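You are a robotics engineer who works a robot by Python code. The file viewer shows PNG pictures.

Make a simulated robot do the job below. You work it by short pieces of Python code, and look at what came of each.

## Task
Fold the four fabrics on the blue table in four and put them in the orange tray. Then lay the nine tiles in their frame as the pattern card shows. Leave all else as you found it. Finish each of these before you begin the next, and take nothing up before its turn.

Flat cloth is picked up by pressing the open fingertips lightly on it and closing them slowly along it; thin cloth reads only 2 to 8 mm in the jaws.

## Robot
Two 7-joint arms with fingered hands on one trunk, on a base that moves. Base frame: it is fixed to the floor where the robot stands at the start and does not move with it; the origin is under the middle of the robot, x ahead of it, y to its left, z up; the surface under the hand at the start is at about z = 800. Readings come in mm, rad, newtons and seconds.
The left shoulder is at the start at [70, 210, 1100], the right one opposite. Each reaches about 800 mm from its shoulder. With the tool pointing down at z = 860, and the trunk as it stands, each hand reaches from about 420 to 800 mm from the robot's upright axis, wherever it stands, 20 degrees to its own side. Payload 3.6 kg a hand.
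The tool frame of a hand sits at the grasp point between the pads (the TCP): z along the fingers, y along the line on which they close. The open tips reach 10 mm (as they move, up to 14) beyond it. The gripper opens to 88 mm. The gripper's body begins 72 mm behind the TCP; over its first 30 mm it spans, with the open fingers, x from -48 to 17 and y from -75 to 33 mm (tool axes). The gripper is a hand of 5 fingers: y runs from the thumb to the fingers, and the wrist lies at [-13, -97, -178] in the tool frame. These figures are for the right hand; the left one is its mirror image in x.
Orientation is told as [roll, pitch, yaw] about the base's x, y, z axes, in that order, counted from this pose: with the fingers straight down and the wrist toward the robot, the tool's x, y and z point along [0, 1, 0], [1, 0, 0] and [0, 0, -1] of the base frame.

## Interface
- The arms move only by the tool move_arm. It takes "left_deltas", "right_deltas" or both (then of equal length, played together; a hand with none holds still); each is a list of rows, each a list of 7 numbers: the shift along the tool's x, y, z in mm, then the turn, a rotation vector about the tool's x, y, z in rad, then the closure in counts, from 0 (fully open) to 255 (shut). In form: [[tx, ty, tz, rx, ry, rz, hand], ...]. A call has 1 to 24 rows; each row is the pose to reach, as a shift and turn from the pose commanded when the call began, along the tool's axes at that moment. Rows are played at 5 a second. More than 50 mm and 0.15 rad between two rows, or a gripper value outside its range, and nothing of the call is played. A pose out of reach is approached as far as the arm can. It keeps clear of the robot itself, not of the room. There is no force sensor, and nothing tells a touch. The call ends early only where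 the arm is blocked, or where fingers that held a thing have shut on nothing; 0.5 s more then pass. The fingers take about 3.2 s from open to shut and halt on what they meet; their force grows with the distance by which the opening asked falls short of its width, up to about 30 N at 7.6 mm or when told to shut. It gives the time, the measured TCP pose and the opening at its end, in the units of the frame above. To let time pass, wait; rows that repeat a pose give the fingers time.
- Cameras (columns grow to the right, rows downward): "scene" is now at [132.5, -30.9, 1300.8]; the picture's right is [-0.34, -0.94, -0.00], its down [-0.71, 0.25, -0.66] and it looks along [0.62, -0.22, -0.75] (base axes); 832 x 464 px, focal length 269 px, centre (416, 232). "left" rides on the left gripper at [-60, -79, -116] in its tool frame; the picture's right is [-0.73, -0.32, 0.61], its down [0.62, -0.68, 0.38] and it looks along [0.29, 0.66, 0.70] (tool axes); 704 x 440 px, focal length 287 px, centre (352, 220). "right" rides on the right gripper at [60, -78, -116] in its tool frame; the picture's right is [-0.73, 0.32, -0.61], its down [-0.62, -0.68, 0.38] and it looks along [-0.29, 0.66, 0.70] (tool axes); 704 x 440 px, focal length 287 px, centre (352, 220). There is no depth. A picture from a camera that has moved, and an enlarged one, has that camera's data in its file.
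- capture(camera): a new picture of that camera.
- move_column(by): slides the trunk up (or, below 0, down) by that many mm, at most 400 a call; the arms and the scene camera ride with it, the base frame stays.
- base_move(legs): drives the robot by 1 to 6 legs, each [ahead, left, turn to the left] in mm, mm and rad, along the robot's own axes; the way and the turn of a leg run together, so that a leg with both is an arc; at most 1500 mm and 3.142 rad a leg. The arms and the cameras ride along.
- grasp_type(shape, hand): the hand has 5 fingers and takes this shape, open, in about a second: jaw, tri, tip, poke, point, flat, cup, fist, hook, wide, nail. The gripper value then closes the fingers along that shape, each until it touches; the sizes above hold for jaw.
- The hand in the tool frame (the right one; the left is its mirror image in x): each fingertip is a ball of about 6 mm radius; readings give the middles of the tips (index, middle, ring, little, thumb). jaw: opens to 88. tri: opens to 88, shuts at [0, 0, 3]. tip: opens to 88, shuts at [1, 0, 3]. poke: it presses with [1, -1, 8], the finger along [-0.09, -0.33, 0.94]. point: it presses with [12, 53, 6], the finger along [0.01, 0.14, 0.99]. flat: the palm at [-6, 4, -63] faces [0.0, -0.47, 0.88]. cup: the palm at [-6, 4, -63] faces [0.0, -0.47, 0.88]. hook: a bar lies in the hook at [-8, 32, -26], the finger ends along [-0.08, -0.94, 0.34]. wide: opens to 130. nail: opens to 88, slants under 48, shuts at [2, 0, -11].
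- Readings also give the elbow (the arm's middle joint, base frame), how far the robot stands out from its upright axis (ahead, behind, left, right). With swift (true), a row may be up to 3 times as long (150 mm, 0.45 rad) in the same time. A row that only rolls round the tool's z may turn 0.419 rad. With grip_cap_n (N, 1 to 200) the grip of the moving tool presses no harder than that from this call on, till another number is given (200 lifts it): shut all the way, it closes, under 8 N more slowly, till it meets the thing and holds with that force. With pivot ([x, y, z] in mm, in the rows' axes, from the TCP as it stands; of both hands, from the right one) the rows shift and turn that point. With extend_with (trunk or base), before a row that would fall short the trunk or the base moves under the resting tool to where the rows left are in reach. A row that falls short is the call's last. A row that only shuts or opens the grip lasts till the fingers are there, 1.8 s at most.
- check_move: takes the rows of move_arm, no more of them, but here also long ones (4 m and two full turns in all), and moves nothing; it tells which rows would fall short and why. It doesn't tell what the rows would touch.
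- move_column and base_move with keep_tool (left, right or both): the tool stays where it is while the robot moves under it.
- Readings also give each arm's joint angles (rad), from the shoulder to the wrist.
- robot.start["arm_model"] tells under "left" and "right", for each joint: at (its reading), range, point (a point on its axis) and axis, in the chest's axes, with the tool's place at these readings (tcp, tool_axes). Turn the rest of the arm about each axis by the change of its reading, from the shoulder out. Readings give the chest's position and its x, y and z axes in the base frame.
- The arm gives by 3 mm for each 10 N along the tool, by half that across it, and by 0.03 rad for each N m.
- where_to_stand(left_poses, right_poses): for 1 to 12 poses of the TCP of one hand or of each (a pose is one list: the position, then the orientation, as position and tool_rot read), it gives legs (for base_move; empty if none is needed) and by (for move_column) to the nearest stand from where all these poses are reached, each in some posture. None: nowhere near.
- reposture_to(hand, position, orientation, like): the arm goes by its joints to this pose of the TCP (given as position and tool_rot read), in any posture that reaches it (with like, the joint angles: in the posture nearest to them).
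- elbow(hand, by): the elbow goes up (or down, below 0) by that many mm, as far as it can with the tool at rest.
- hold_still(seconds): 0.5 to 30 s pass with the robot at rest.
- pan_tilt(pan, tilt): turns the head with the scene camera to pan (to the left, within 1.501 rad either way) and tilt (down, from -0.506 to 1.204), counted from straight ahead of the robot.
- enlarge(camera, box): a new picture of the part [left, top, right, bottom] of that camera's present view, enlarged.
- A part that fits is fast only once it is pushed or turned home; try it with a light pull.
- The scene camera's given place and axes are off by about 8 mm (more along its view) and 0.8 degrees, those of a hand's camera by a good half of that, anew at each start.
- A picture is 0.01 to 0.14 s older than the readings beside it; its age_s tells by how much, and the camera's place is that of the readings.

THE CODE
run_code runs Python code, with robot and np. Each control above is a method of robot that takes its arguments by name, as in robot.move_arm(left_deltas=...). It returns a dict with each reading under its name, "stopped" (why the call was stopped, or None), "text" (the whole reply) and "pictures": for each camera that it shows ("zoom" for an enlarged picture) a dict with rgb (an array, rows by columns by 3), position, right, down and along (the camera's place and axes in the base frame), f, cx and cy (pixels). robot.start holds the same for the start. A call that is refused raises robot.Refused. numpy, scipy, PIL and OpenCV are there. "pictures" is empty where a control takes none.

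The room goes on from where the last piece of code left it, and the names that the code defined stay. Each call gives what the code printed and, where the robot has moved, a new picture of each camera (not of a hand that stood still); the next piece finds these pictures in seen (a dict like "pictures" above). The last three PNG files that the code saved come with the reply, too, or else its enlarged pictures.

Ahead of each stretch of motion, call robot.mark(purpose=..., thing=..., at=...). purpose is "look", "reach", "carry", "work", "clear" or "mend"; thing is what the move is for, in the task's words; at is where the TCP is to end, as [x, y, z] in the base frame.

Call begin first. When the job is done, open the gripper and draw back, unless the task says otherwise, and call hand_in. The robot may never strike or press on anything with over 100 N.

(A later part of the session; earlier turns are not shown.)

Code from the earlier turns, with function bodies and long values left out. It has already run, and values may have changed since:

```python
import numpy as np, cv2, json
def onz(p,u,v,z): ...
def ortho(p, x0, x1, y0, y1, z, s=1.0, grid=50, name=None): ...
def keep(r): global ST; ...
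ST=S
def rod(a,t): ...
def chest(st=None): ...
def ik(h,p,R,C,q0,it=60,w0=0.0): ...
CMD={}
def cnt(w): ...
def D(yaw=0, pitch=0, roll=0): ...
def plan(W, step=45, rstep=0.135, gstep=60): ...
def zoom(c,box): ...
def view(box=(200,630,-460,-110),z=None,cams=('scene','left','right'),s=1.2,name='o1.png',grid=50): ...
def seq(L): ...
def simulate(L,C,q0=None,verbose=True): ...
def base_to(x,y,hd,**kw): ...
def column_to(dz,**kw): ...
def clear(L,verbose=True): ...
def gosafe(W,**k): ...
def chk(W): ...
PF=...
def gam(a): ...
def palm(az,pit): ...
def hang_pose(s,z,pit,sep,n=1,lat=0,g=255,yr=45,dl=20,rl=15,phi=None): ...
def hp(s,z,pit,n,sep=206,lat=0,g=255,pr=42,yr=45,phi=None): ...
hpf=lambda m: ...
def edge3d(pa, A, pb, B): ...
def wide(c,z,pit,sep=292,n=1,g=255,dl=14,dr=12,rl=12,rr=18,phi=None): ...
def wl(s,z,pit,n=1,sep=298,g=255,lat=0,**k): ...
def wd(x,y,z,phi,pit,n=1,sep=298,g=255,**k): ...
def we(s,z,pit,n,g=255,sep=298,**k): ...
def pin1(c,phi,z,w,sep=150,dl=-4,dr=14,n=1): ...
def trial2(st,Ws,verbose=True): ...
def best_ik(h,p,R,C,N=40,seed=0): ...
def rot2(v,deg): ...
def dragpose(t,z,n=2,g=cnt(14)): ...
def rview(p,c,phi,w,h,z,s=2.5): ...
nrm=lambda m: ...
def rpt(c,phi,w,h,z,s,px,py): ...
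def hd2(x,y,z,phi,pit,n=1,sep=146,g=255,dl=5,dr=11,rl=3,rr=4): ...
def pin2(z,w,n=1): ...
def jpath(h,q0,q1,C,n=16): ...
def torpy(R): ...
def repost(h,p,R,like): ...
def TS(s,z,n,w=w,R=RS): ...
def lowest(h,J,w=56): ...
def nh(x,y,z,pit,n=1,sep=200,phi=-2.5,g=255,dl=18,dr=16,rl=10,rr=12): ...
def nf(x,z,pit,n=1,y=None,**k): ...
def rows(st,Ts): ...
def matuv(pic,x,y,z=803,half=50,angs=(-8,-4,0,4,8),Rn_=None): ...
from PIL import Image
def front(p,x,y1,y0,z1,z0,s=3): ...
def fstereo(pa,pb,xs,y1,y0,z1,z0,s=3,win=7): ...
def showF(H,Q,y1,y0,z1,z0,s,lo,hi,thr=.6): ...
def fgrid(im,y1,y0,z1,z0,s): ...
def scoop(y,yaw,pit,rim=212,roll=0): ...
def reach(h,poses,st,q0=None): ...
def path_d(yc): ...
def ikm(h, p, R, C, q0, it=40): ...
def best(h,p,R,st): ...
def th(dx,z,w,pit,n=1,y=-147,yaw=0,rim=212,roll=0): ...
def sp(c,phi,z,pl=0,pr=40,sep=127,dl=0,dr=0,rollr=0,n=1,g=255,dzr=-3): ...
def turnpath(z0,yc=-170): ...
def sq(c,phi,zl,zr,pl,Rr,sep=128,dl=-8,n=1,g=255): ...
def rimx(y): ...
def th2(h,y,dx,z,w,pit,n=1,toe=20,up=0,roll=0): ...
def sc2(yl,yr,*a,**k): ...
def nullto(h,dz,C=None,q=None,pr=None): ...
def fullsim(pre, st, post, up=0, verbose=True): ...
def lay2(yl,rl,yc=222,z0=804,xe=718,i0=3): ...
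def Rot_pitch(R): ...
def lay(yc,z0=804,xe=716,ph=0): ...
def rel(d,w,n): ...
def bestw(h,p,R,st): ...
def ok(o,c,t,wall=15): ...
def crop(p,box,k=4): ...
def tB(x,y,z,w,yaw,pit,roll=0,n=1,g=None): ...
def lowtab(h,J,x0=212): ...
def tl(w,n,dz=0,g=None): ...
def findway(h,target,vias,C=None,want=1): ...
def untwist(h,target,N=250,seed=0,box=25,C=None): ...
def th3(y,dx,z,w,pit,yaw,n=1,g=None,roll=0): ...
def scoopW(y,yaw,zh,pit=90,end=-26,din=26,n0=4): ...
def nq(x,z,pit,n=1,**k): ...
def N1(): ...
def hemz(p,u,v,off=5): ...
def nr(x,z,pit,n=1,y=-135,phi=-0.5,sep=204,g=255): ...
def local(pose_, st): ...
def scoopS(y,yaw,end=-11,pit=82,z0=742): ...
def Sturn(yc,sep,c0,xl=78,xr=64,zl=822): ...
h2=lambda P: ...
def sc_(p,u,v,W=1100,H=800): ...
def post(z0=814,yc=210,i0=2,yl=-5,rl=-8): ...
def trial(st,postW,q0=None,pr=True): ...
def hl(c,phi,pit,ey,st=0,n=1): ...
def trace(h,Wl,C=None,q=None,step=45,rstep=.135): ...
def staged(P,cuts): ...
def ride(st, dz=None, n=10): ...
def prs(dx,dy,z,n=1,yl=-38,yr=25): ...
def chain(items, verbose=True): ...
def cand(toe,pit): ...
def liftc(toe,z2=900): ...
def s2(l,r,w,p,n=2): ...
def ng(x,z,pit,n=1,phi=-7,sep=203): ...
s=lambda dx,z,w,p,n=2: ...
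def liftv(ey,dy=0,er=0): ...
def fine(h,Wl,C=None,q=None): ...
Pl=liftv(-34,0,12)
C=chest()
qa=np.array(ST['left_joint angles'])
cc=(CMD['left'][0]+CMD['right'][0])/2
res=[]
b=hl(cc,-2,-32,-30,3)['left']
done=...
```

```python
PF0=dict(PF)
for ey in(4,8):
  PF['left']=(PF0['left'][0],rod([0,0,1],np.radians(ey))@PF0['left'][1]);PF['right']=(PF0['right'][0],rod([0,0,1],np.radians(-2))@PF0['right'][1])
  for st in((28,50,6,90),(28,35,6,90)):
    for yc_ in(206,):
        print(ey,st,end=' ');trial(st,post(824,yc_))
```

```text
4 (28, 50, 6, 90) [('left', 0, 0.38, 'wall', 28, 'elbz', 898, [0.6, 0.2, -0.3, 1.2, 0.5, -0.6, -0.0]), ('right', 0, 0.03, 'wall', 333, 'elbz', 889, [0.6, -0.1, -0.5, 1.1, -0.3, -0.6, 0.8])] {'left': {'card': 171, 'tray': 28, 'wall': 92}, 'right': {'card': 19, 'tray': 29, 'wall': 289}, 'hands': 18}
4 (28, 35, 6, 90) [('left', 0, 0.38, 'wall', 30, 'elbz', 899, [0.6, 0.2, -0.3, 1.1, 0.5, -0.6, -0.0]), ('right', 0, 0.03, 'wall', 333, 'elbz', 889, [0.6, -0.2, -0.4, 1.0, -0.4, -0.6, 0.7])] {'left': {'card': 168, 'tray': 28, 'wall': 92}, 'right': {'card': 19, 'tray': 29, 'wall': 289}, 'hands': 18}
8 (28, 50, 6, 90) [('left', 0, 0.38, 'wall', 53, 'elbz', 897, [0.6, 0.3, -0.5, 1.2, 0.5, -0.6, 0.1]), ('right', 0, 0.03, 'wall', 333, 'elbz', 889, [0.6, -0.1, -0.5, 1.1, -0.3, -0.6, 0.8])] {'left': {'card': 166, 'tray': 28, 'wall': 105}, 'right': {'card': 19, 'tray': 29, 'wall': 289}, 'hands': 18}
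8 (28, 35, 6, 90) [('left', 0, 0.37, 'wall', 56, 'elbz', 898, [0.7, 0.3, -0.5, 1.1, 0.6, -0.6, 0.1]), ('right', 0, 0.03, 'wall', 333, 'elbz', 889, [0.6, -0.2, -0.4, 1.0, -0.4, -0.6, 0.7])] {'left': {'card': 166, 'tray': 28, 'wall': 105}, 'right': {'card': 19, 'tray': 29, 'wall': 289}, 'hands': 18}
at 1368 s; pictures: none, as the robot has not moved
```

```python
robot.mark(purpose='carry',thing='green fabric',at=[716,206,847])
ride((28,46,6,90));base_to(28,46,6)
Pp=post(824,206)
W=seq(Pp);L=plan(W);o=simulate(L,chest());c=clear(L);t=chk(W);print(t)
if ok(o,c,t): staged(Pp,[3,6,9])
PS=zoom('scene',[310,80,440,190]);Image.fromarray(gam(PS['rgb'])).resize((1100,900),Image.LANCZOS).save('a.png')
```

```text
ride {'left': {'card': 170, 'tray': 153, 'wall': 209}, 'right': {'card': 125, 'tray': 154, 'wall': 442}, 'hands': 80} elbow-wall 104 [[552.0, 136.0, 1001.0], [566.0, 27.0, 1000.0]]
base [25.3, 49.4, 0.099] stands [550.0, 270.0, 330.0, 280.0] None
left err 0.0 margin 0.38 wall 54 q [ 0.66  0.3  -0.51  1.14  0.53 -0.56  0.14] elbow end [272. 360. 970.]
right err 0.0 margin 0.03 wall 333 q [ 0.63 -0.18 -0.42  1.01 -0.32 -0.59  0.72] elbow end [308. -67. 963.]
{'left': {'card': 166, 'tray': 28, 'wall': 105}, 'right': {'card': 19, 'tray': 29, 'wall': 289}, 'hands': 18}
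every row is in reach
["left joints allow a turn about the tool's z of: [1.222, -0.524]", "right joints allow a turn about the tool's z of: [0.524, -1.92]"]
3 [ 0.78  0.34 -0.6   1.11  0.58 -0.06  0.13] [293.0, 372.0, 998.0] 54
["left joints allow a turn about the tool's z of: [0.0, -0.524]", "right joints allow a turn about the tool's z of: [0.873, -1.396]"]
6 [ 0.76  0.31 -0.64  0.98  0.61 -0.09  0.13] [291.0, 362.0, 990.0] 64
["left joints allow a turn about the tool's z of: [0.175, -1.92]", "right joints allow a turn about the tool's z of: [0.873, -1.396]"]
9 [ 0.66  0.32 -0.55  1.16  0.53 -0.56  0.18] [270.0, 365.0, 971.0] 62
at 1376 s; pictures: scene, right, left, a.png
```

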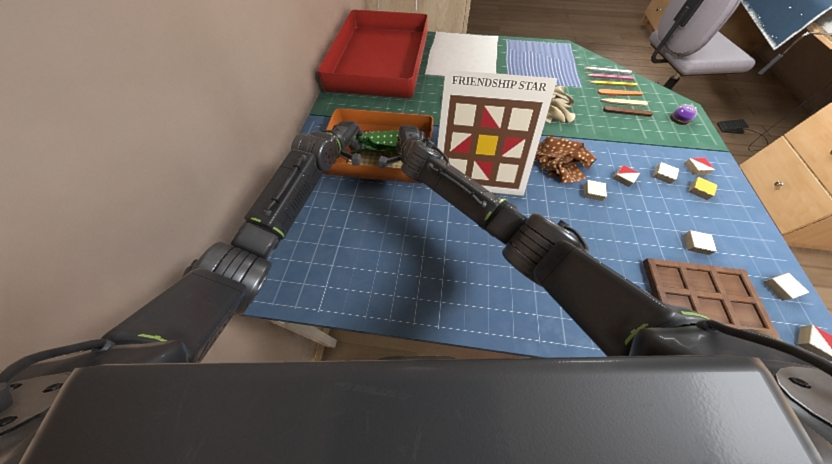

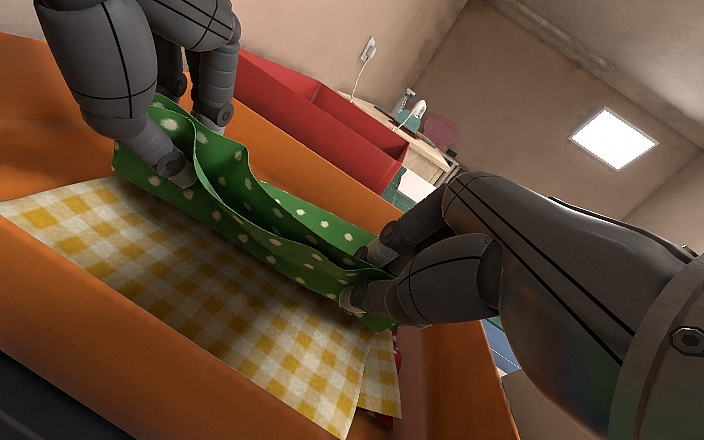

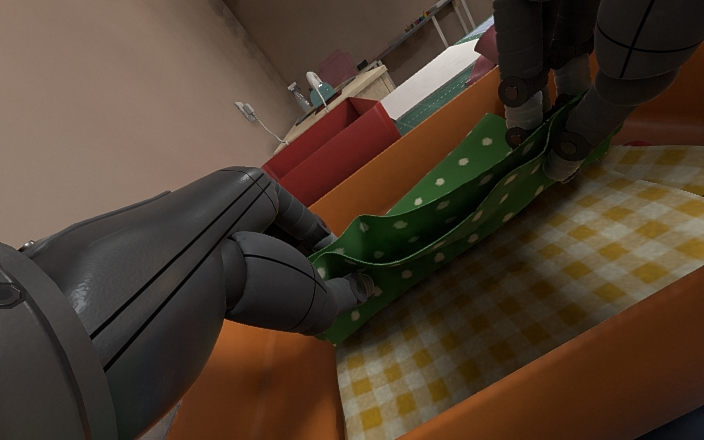

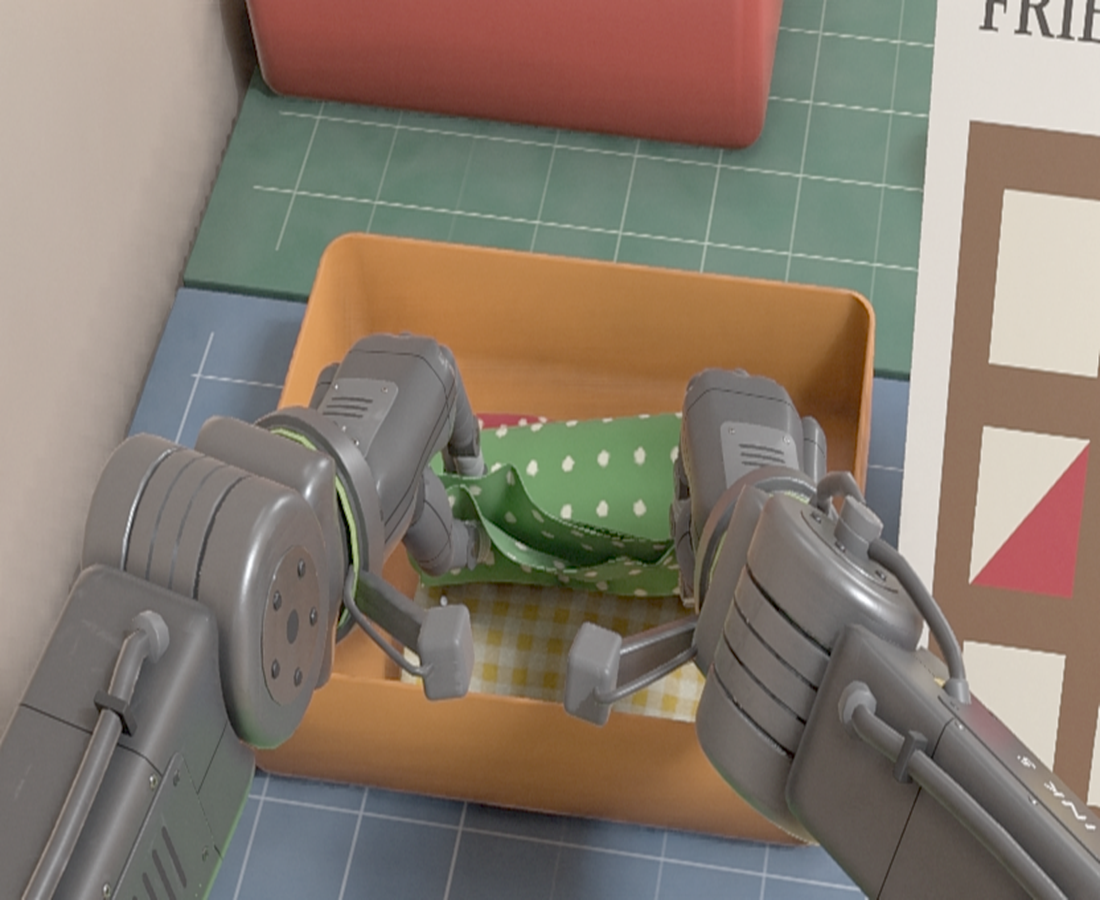

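```python
Pp=[rel([-6,0,-4],0,2),rel([-7,0,2],40,6),rel([-18,0,22],44,2),rel([-20,0,56],44,2)]
W=seq(Pp);L=plan(W);o=simulate(L,chest());c=clear(L);t=chk(W);print(t)
robot.mark(purpose='clear',thing='green fabric',at=[696,206,903])
if ok(o,c,t): gosafe(W)
V=view((630,860,70,370),z=828,cams=('left','right'),s=2.4,name='o1.png')
PS=zoom('scene',[310,80,440,190]);Image.fromarray(gam(PS['rgb'])).resize((1100,900),Image.LANCZOS).save('a.png')
```

```text
left err 0.0 margin 0.66 wall 44 q [ 0.64  0.38 -0.5   1.41  0.48 -0.76  0.27] elbow end [262. 384. 970.]
right err 0.0 margin 0.46 wall 335 q [ 0.82  0.13 -0.97  1.3  -0.08 -0.89  1.16] elbow end [ 357. -145.  992.]
{'left': {'card': 177, 'tray': 13, 'wall': 115}, 'right': {'card': 26, 'tray': 14, 'wall': 291}, 'hands': 18}
every row is in reach
["left joints allow a turn about the tool's z of: [1.396, -1.396]", "right joints allow a turn about the tool's z of: [1.047, -0.873]"]
 left p=[697.3 261.9 902.2] err=[-0.18  0.44 -0.21] rerr=[-0.13 -0.02  0.  ] w=41.5 elb=[259.0, 383.0, 970.0] q=[ 0.63  0.38 -0.49  1.42  0.48 -0.76  0.27]
 right p=[694.6 151.5 903.3] err=[ 0.08  0.96 -0.29] rerr=[-0.13 -0.15 -0.09] w=43.3 elb=[356.0, -146.0, 993.0] q=[ 0.83  0.12 -0.98  1.3  -0.09 -0.9   1.17]
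 t 1383.6 chest [31.8, 48.4, 1189.0] stands [730.0, 270.0, 390.0, 300.0] stopped: None
at 1384 s; pictures: scene, right, left, o1.png, a.png
```

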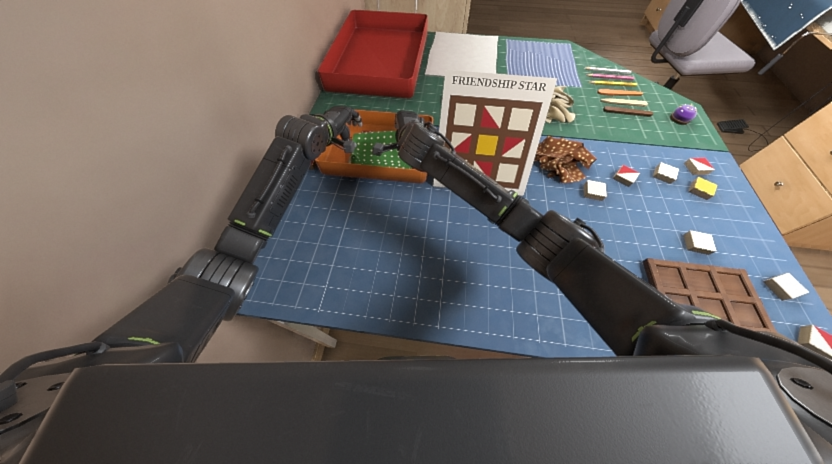

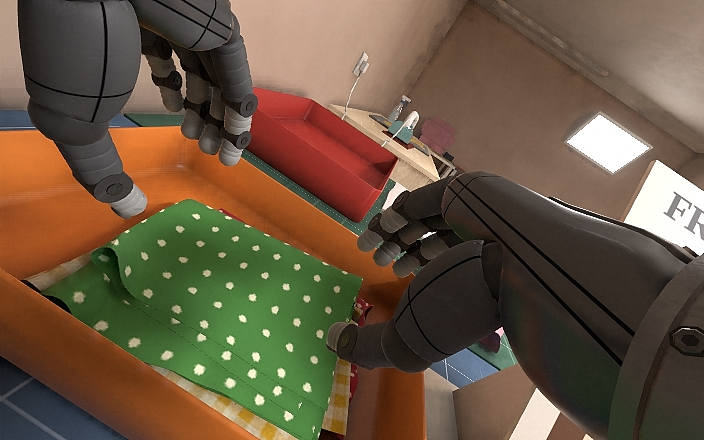

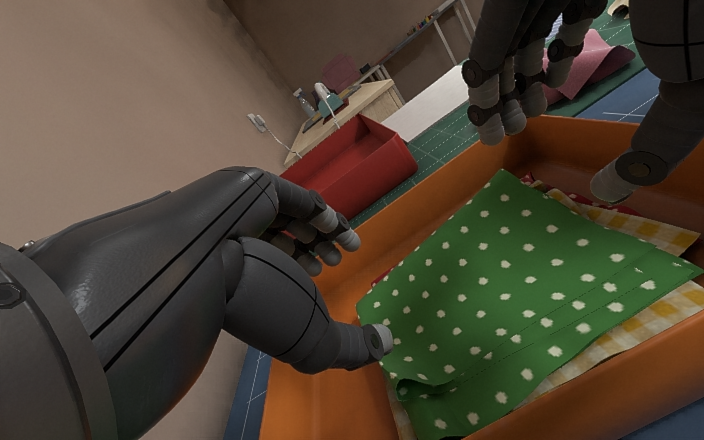

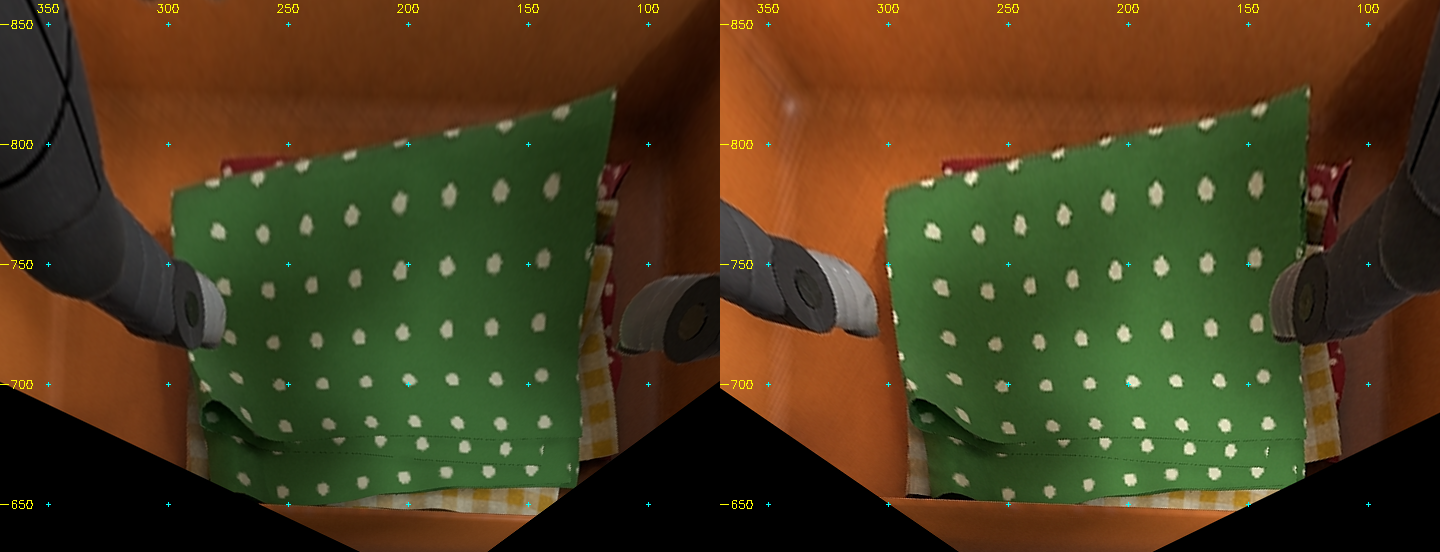

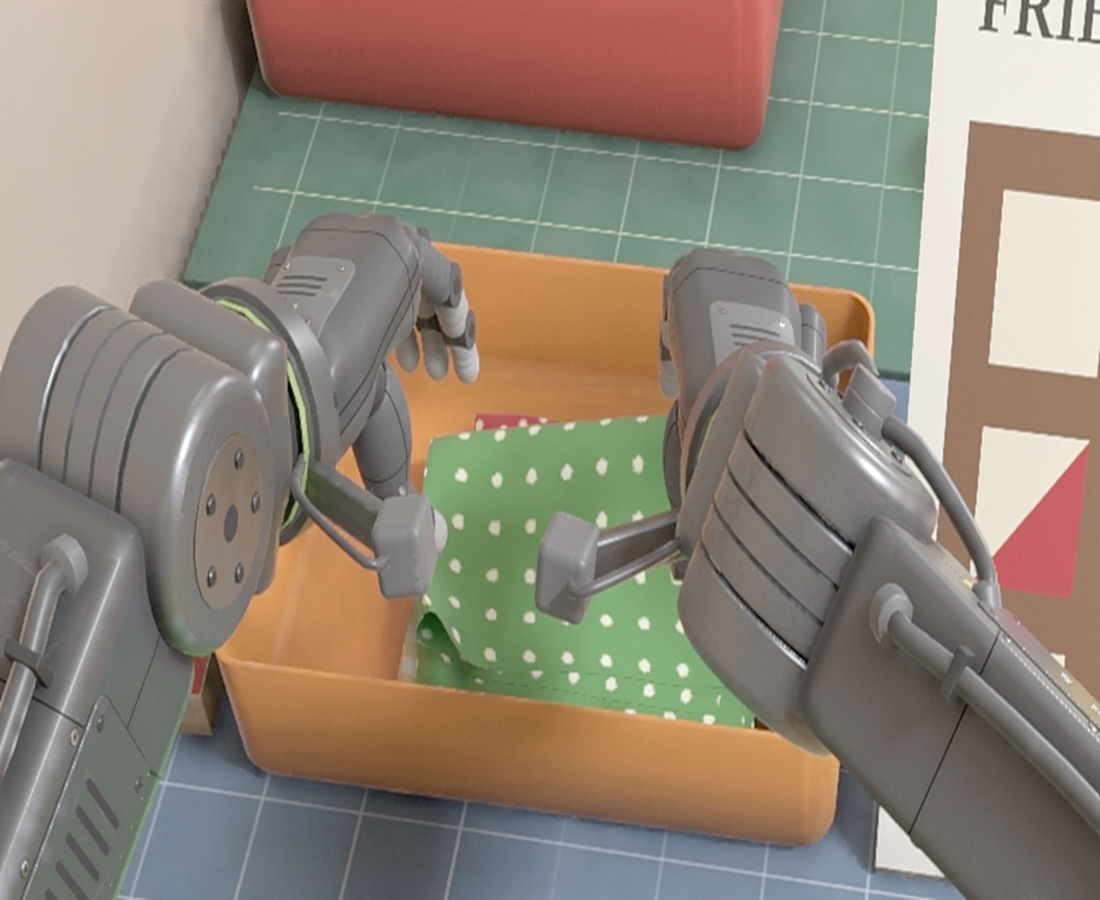

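```python
PB1=zoom('scene',[525,125,625,200]);Image.fromarray(gam(PB1['rgb'])).resize((1300,975),Image.LANCZOS).save('a.png');print(PB1['rgb'].shape)
ortho(PB1,590,880,-450,-190,803,s=3.3,grid=20,name='o1.png');
```

```text
(464, 832, 3)
at 1384 s; pictures: a.png, o1.png
```

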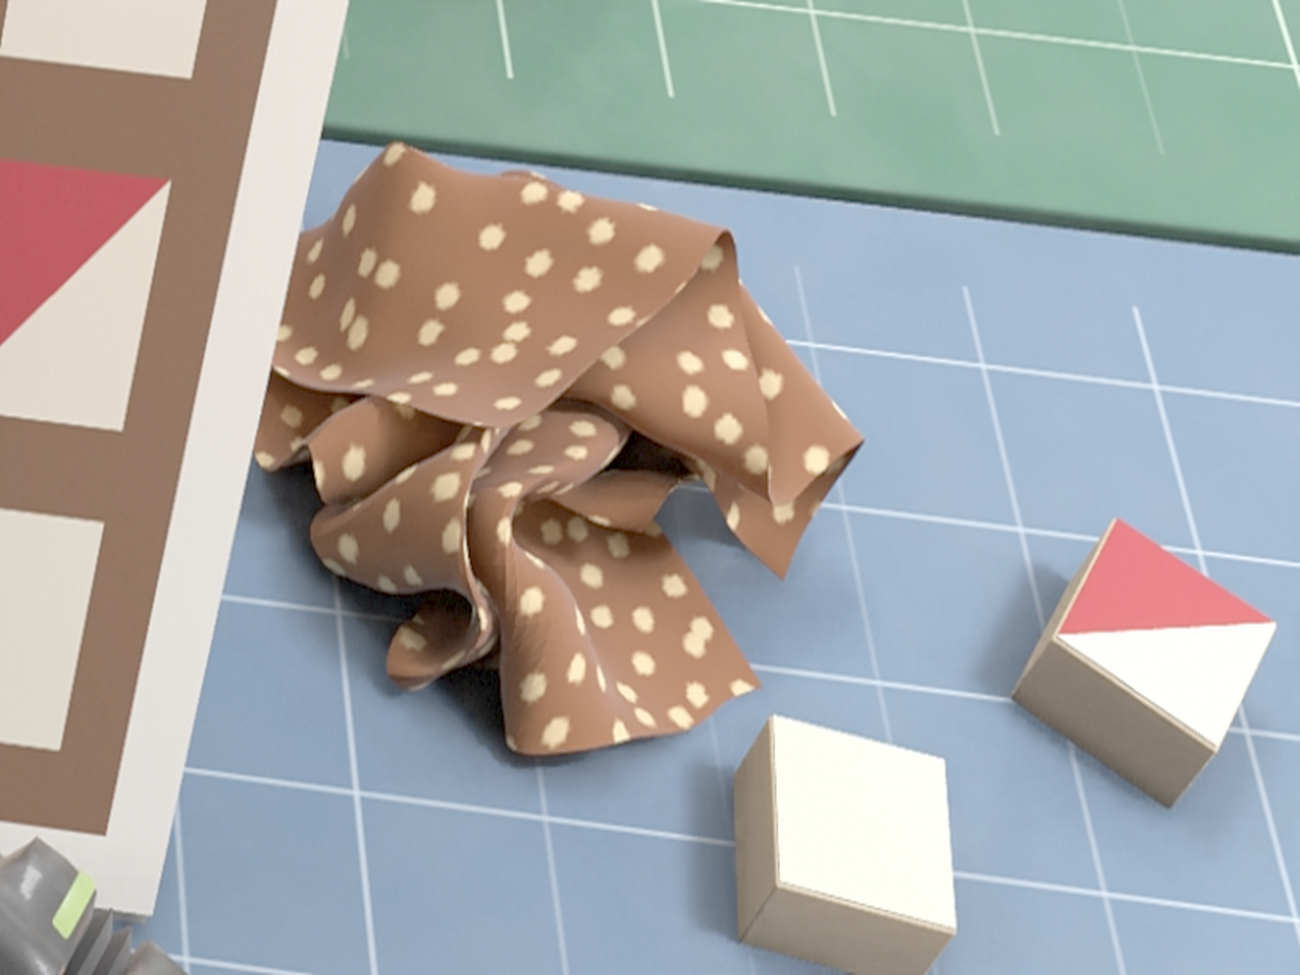

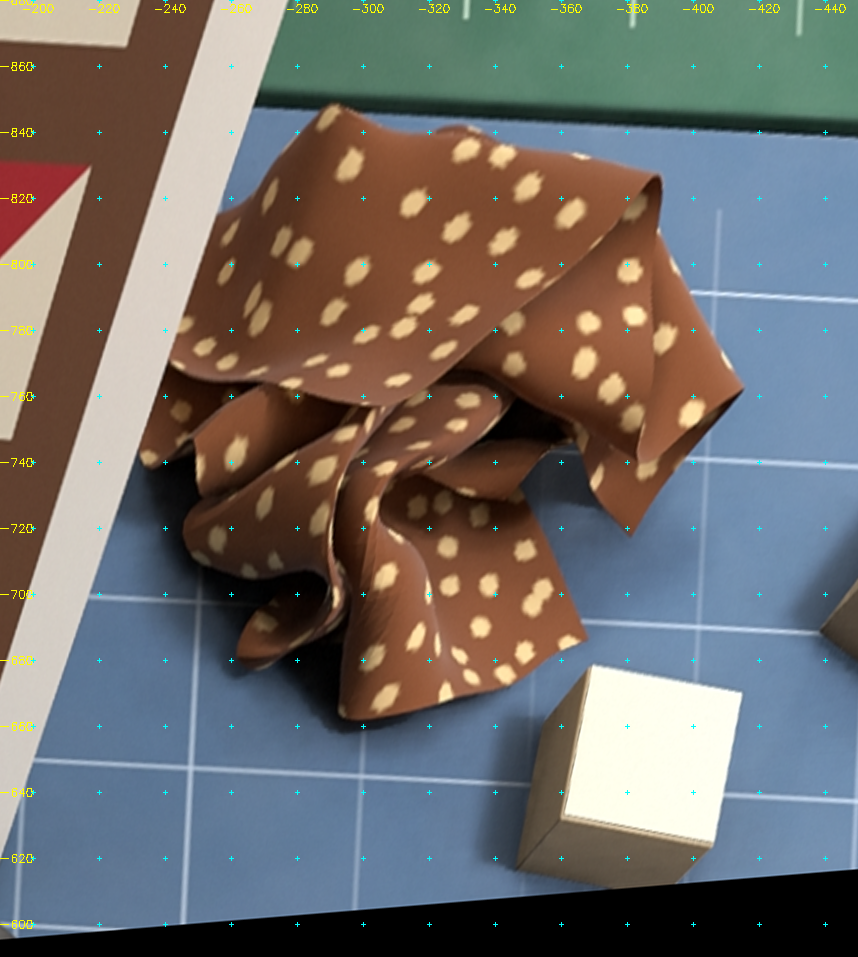

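```python
stB=(0,-310,-3,90);g=cnt(40)
tl=local(([535,-235,930],D(-30,12,-4),g),stB);tr=local(([525,-440,930],D(15,12,4),g),stB);print(tl[0],tr[0])
Pp=[rel([-60,0,25],42,2),{'left':tl,'right':tr}]
W=seq(Pp);L=plan(W);o=simulate(L,chest());c=clear(L);t=chk(W);print(t)
robot.mark(purpose='reach',thing='brown fabric',at=[690,-345,850])
if ok(o,c,t) and gosafe(W):
    ride(stB)
```

```text
[542.44 201.13 927.26] [562.99  -3.08 927.38]
left err 0.0 margin 0.19 wall 1 q [ 0.49  0.55 -0.55  2.02  0.61 -1.22  0.32] elbow end [211. 428. 962.]
right err 0.0 margin 0.25 wall 336 q [ 0.73  0.75 -0.92  2.06  0.52 -1.14  0.79] elbow end [ 310. -327. 1021.]
{'left': {'card': 169, 'tray': 38, 'wall': 117}, 'right': {'card': 49, 'tray': 39, 'wall': 293}, 'hands': 18}
every row is in reach
at 1384 s; pictures: scene
```

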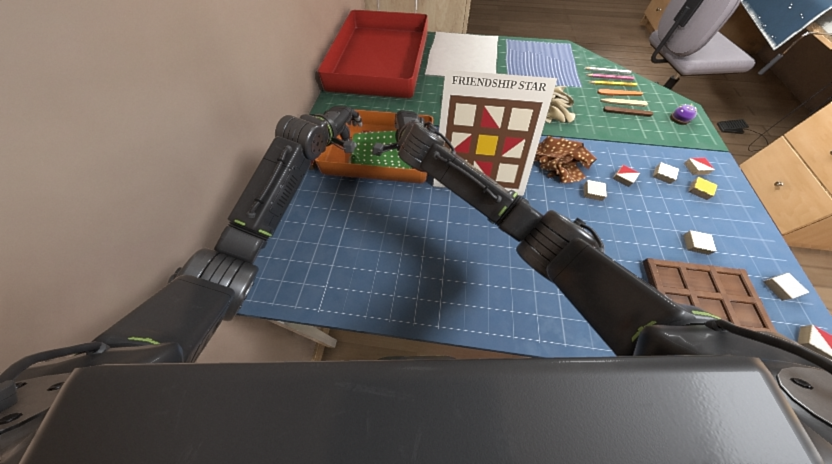

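```python
ride((-135,5,1,90))
robot.mark(purpose='reach',thing='brown fabric',at=[690,-345,850])
base_to(-135,5,1)
tl=local(([535,-240,925],D(-30,12,-4),g),stB);tr=local(([525,-440,925],D(15,12,4),g),stB)
W=seq([{'left':tl,'right':tr}]);L=plan(W);o=simulate(L,chest());c=clear(L);t=chk(W);print(t)
if ok(o,c,t) and gosafe(W):
    ride(stB);base_to(*stB[:3])
    r=keep(robot.pan_tilt(pan=0,tilt=1.0)) if False else None
PB2=zoom('scene',[370,115,480,195]);Image.fromarray(gam(PB2['rgb'])).resize((1320,960),Image.LANCZOS).save('a.png')
```

```text
ride {'left': {'card': 133, 'tray': 28, 'wall': 113}, 'right': {'card': 28, 'tray': 29, 'wall': 289}, 'hands': 18} elbow-wall 42 [[553.0, 165.0, 906.0], [541.0, 55.0, 907.0]]
base [-132.2, 2.7, 0.012] stands [730.0, 270.0, 390.0, 300.0] None
left err 0.0 margin 0.20 wall 68 q [ 0.48  0.54 -0.57  2.01  0.59 -1.21  0.33] elbow end [ 82. 364. 960.]
right err 0.0 margin 0.29 wall 458 q [ 0.74  0.76 -0.96  2.05  0.51 -1.12  0.82] elbow end [ 119. -395. 1025.]
{'left': {'card': 144, 'tray': 92, 'wall': 213}, 'right': {'card': 116, 'tray': 114, 'wall': 417}, 'hands': 43}
every row is in reach
["left joints allow a turn about the tool's z of: [3.142, -0.349]", "right joints allow a turn about the tool's z of: [0.349, -3.316]"]
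 left p=[391.7 108.6 923. ] err=[-1.88 -0.77  1.06] rerr=[-0.08 -0.01  0.13] w=39.6 elb=[78.0, 364.0, 961.0] q=[ 0.48  0.55 -0.56  2.02  0.6  -1.21  0.33]
 right p=[395.7 -91.6 922.2] err=[-1.15 -0.74  0.12] rerr=[-0.03  0.02  0.11] w=40.0 elb=[117.0, -397.0, 1025.0] q=[ 0.74  0.76 -0.96  2.06  0.5  -1.13  0.83]
 t 1388.0 chest [-129.4, 3.5, 1189.1] stands [580.0, 270.0, 430.0, 480.0] stopped: None
ride {'left': {'card': 95, 'tray': 174, 'wall': 247}, 'right': {'card': 176, 'tray': 263, 'wall': 547}, 'hands': 142} elbow-wall 70 [[536.0, -239.0, 924.0], [526.0, -439.0, 924.0]]
base [2.0, -305.7, -0.057] stands [580.0, 270.0, 430.0, 480.0] None
at 1390 s; pictures: scene, right, left, a.png
```

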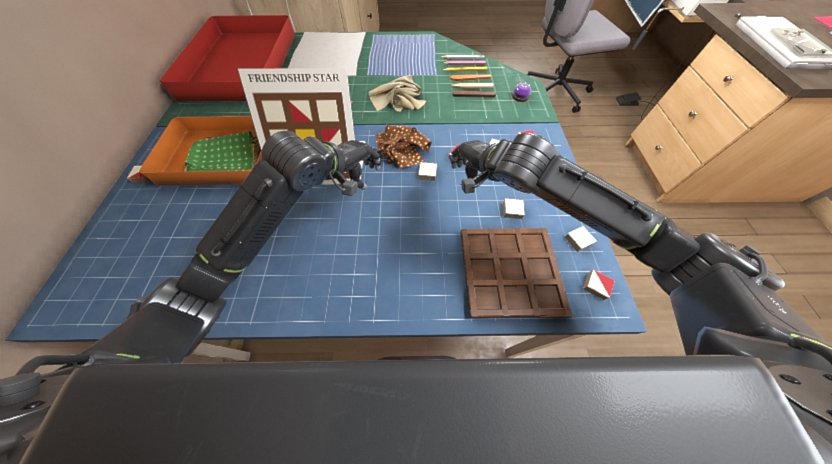

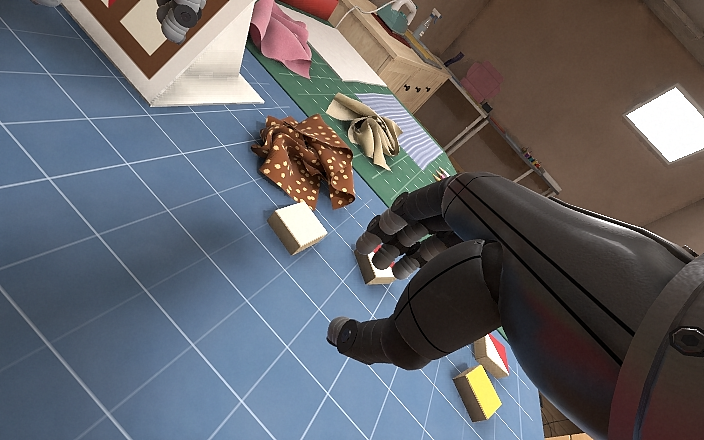

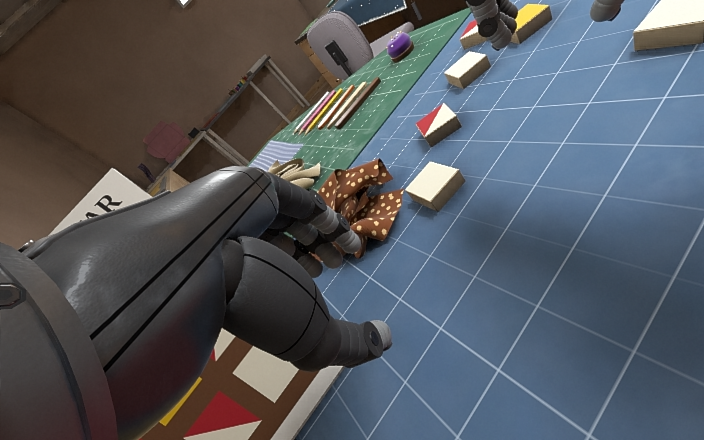

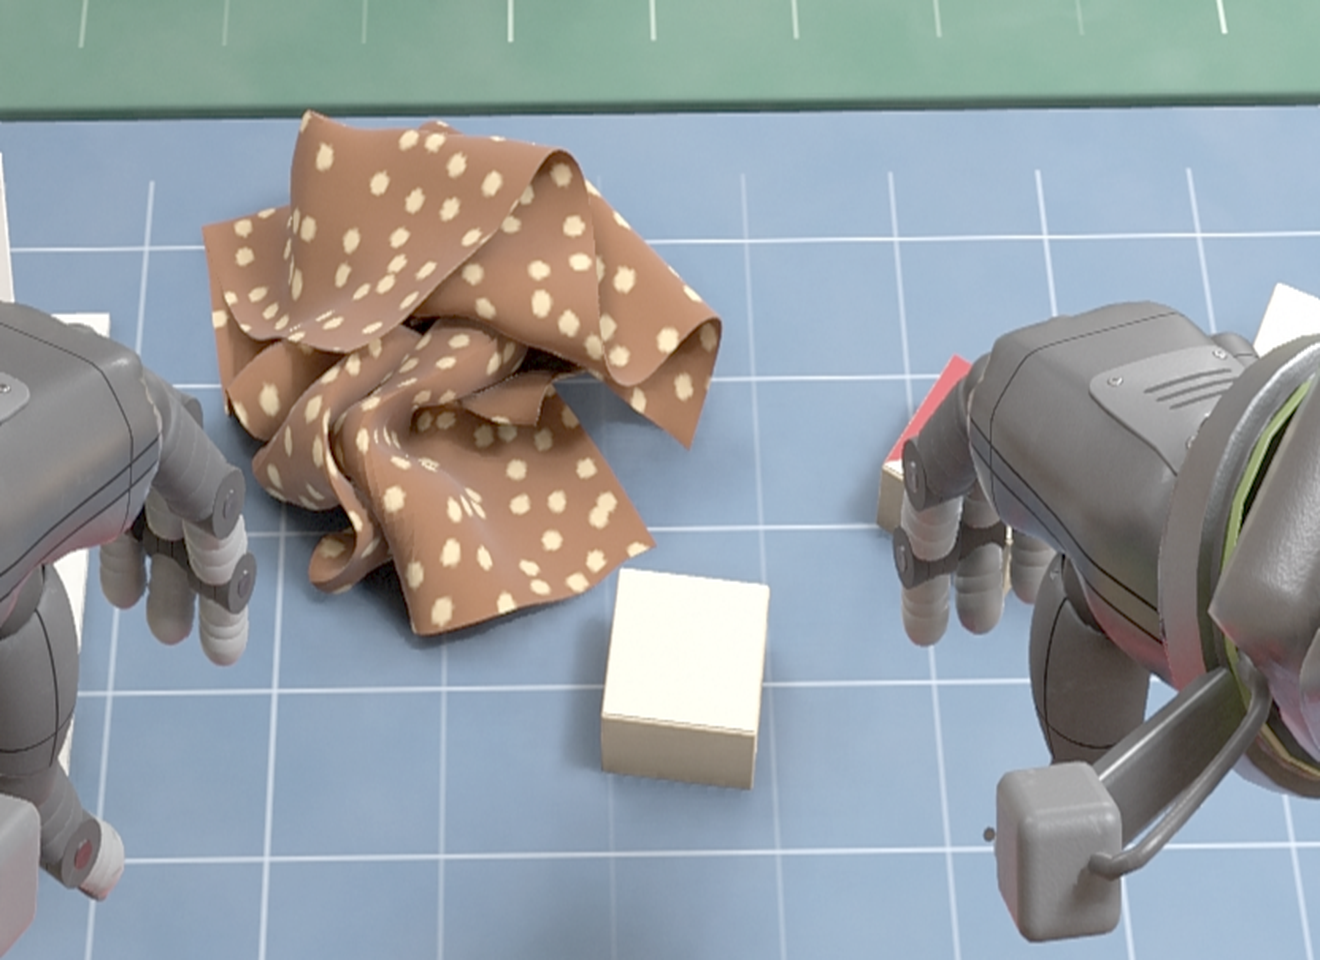

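```python
PBs=zoom('scene',[368,118,442,178]);PBr=zoom('right',[240,100,370,220]);PBl=zoom('left',[305,150,425,260])
for p,n in((PBs,'a'),(PBr,'b'),(PBl,'c')): Image.fromarray(gam(p['rgb'])).resize((1200,1000),Image.LANCZOS).save(n+'.png');print(p['rgb'].shape)
```

```text
(464, 832, 3)
(440, 704, 3)
(440, 704, 3)
at 1390 s; pictures: a.png, b.png, c.png
```

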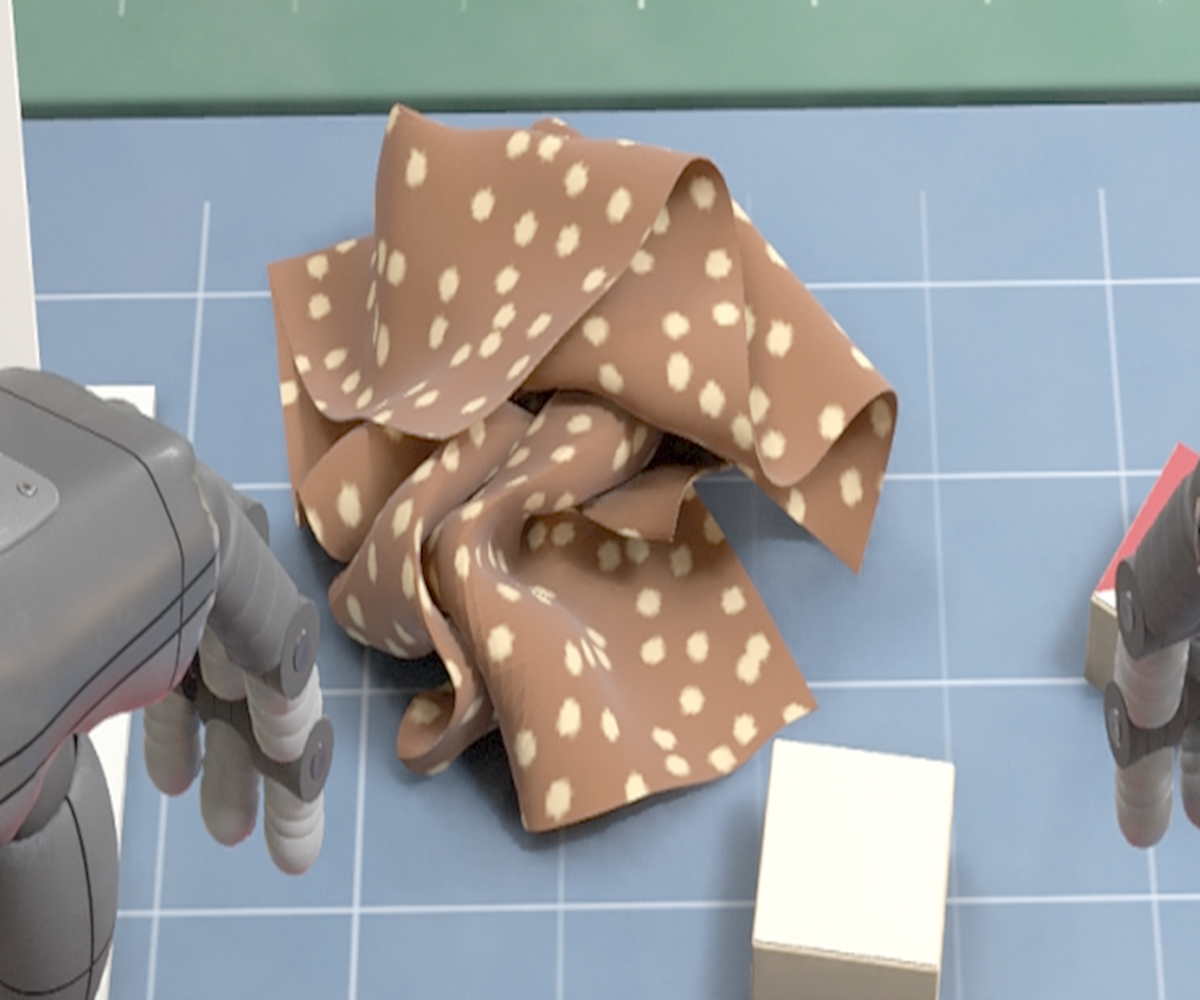

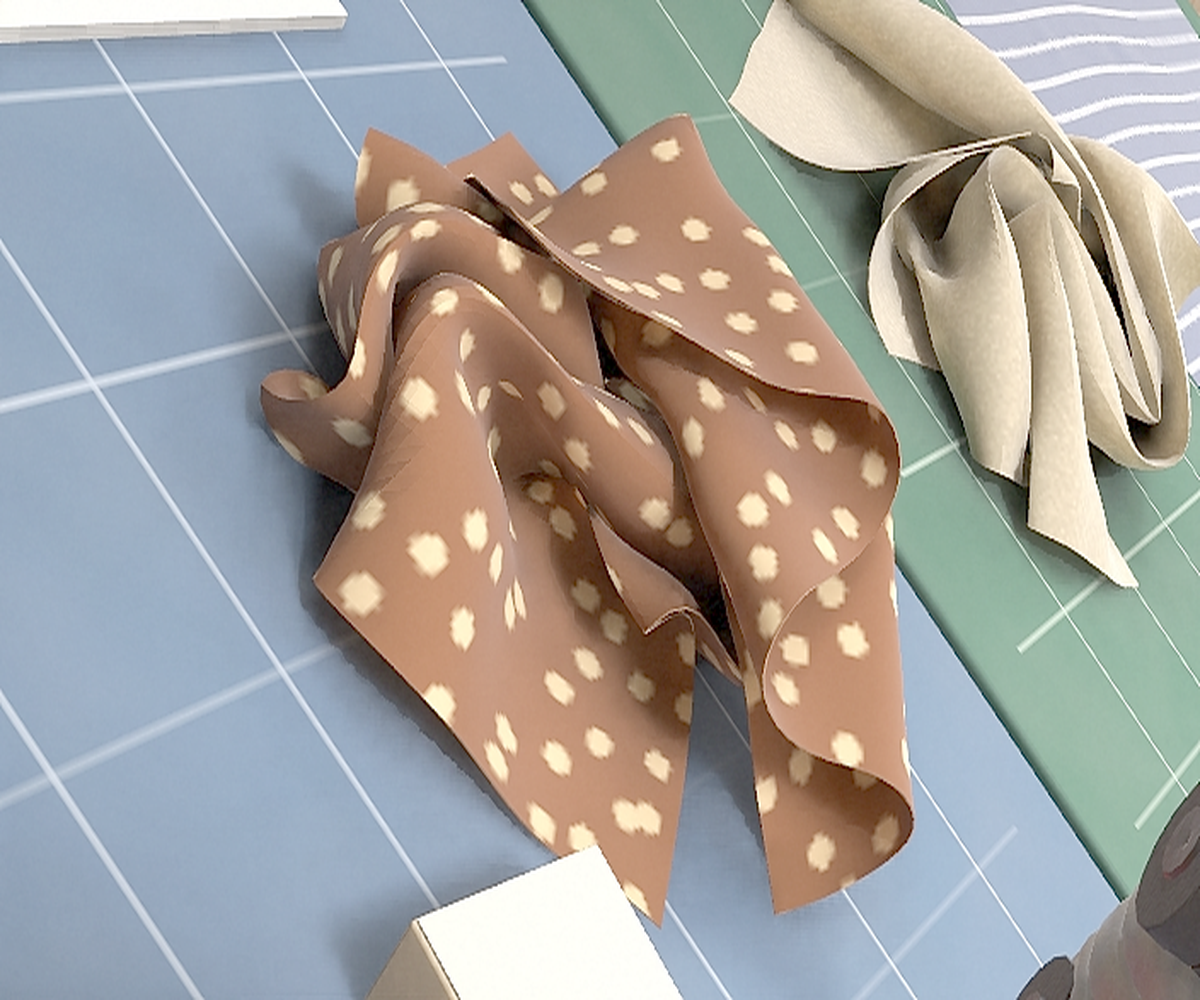

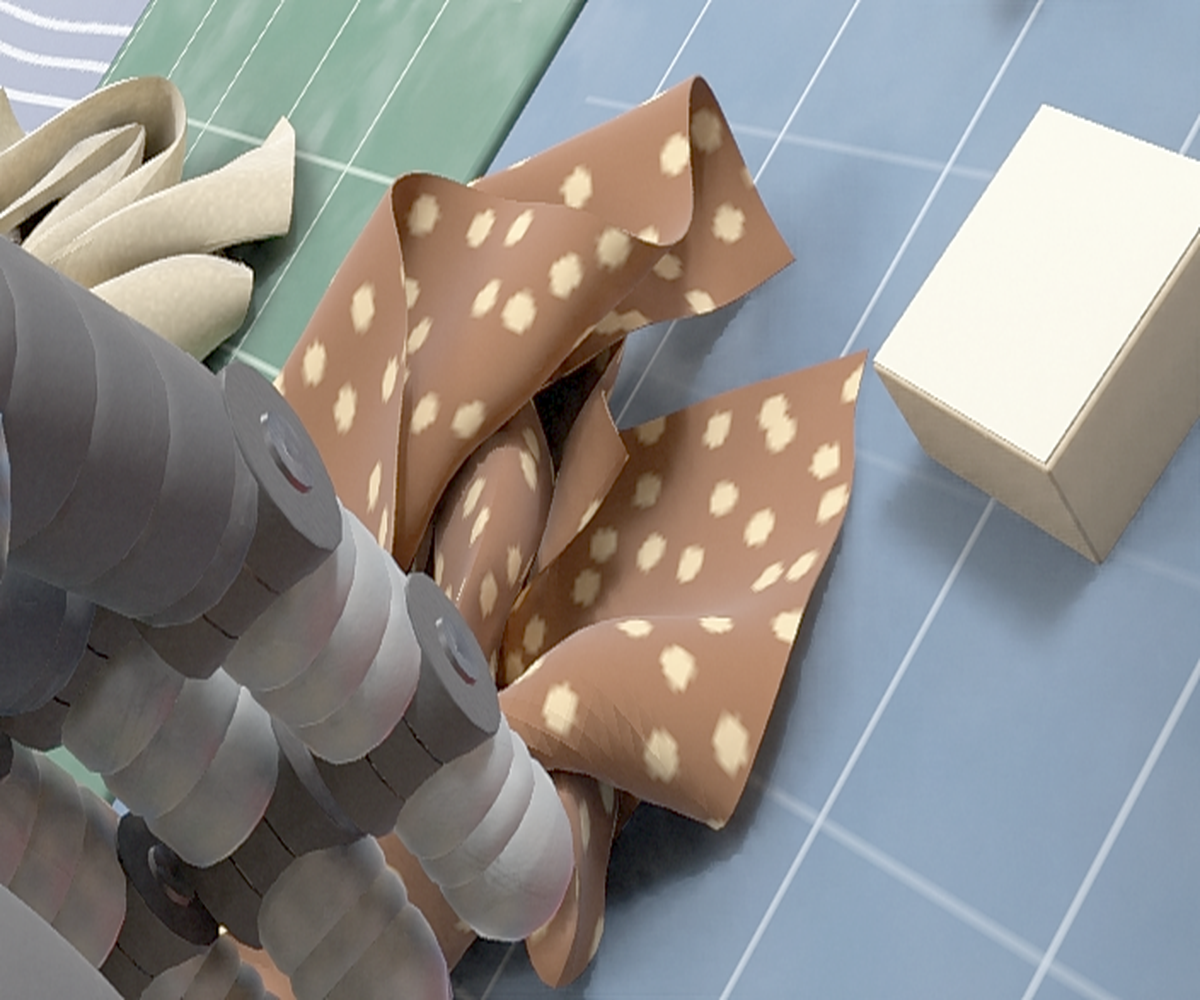

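```python
for p,(u,v) in((PBs,(816,708)),(PBr,(660,927)),(PBl,(867,351))): print(onz(*sc_(p,u,v,1200,1000),802).round(1),end=' ')
for p,(u,v) in((PBs,(860,572)),(PBr,(777,915)),(PBl,(796,260))): print(onz(*sc_(p,u,v,1200,1000),802).round(1),end=' ')
P1=np.array([697.5,-341.5,0]);g=cnt(26)
Pp=[{'left':([640,-300,905],D(-27,6,-4),g),'right':([545,-470,915],D(25,10,8),cnt(30))},{'left':(P1+[-3,0,852],D(-24,0,-2),g),'right':([560,-490,910],D(30,10,10),cnt(30))}]
W=seq(Pp);L=plan(W);o=simulate(L,chest());c=clear(L);t=chk(W);print(t)
if ok(o,c,t): gosafe(W)
V=view((630,800,-420,-260),z=802,s=3,name='o1.png',grid=20)
```

```text
[ 686.6 -368.8  802. ] [ 686.2 -369.9  802. ] [ 686.4 -370.3  802. ] [ 718.7 -383.1  802. ] [ 717.7 -383.3  802. ] [ 717.1 -383.4  802. ] left err 0.0 margin 0.19 wall 418 q [ 1.05 -0.08 -0.73  0.63  0.53 -0.92  0.13] elbow end [ 353. -153. 1055.]
right err 0.0 margin 0.40 wall 936 q [ 0.86  0.87 -0.99  1.71  1.21 -0.79  0.14] elbow end [ 224. -744. 1061.]
{'left': {'card': 65, 'tray': 306, 'wall': 602}, 'right': {'card': 261, 'tray': 514, 'wall': 898}, 'hands': 91}
every row is in reach
["left joints allow a turn about the tool's z of: [0.349, -0.698]", "right joints allow a turn about the tool's z of: [2.618, -1.396]"]
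 left p=[ 695.8 -343.1  851.6] err=[ 1.3 -1.6 -0.4] rerr=[ 0.17 -0.01  0.  ] w=25.4 elb=[354.0, -150.0, 1055.0] q=[ 1.05 -0.05 -0.78  0.66  0.58 -0.93  0.16]
 right p=[ 560.8 -490.9  909.4] err=[ 0.8 -0.9 -0.6] rerr=[-0.12  0.16  0.19] w=30.3 elb=[222.0, -746.0, 1057.0] q=[ 0.84  0.87 -0.97  1.72  1.19 -0.8   0.15]
 t 1391.9 chest [4.6, -306.7, 1188.7] stands [750.0, 270.0, 270.0, 510.0] stopped: None
at 1392 s; pictures: scene, right, left, o1.png
```

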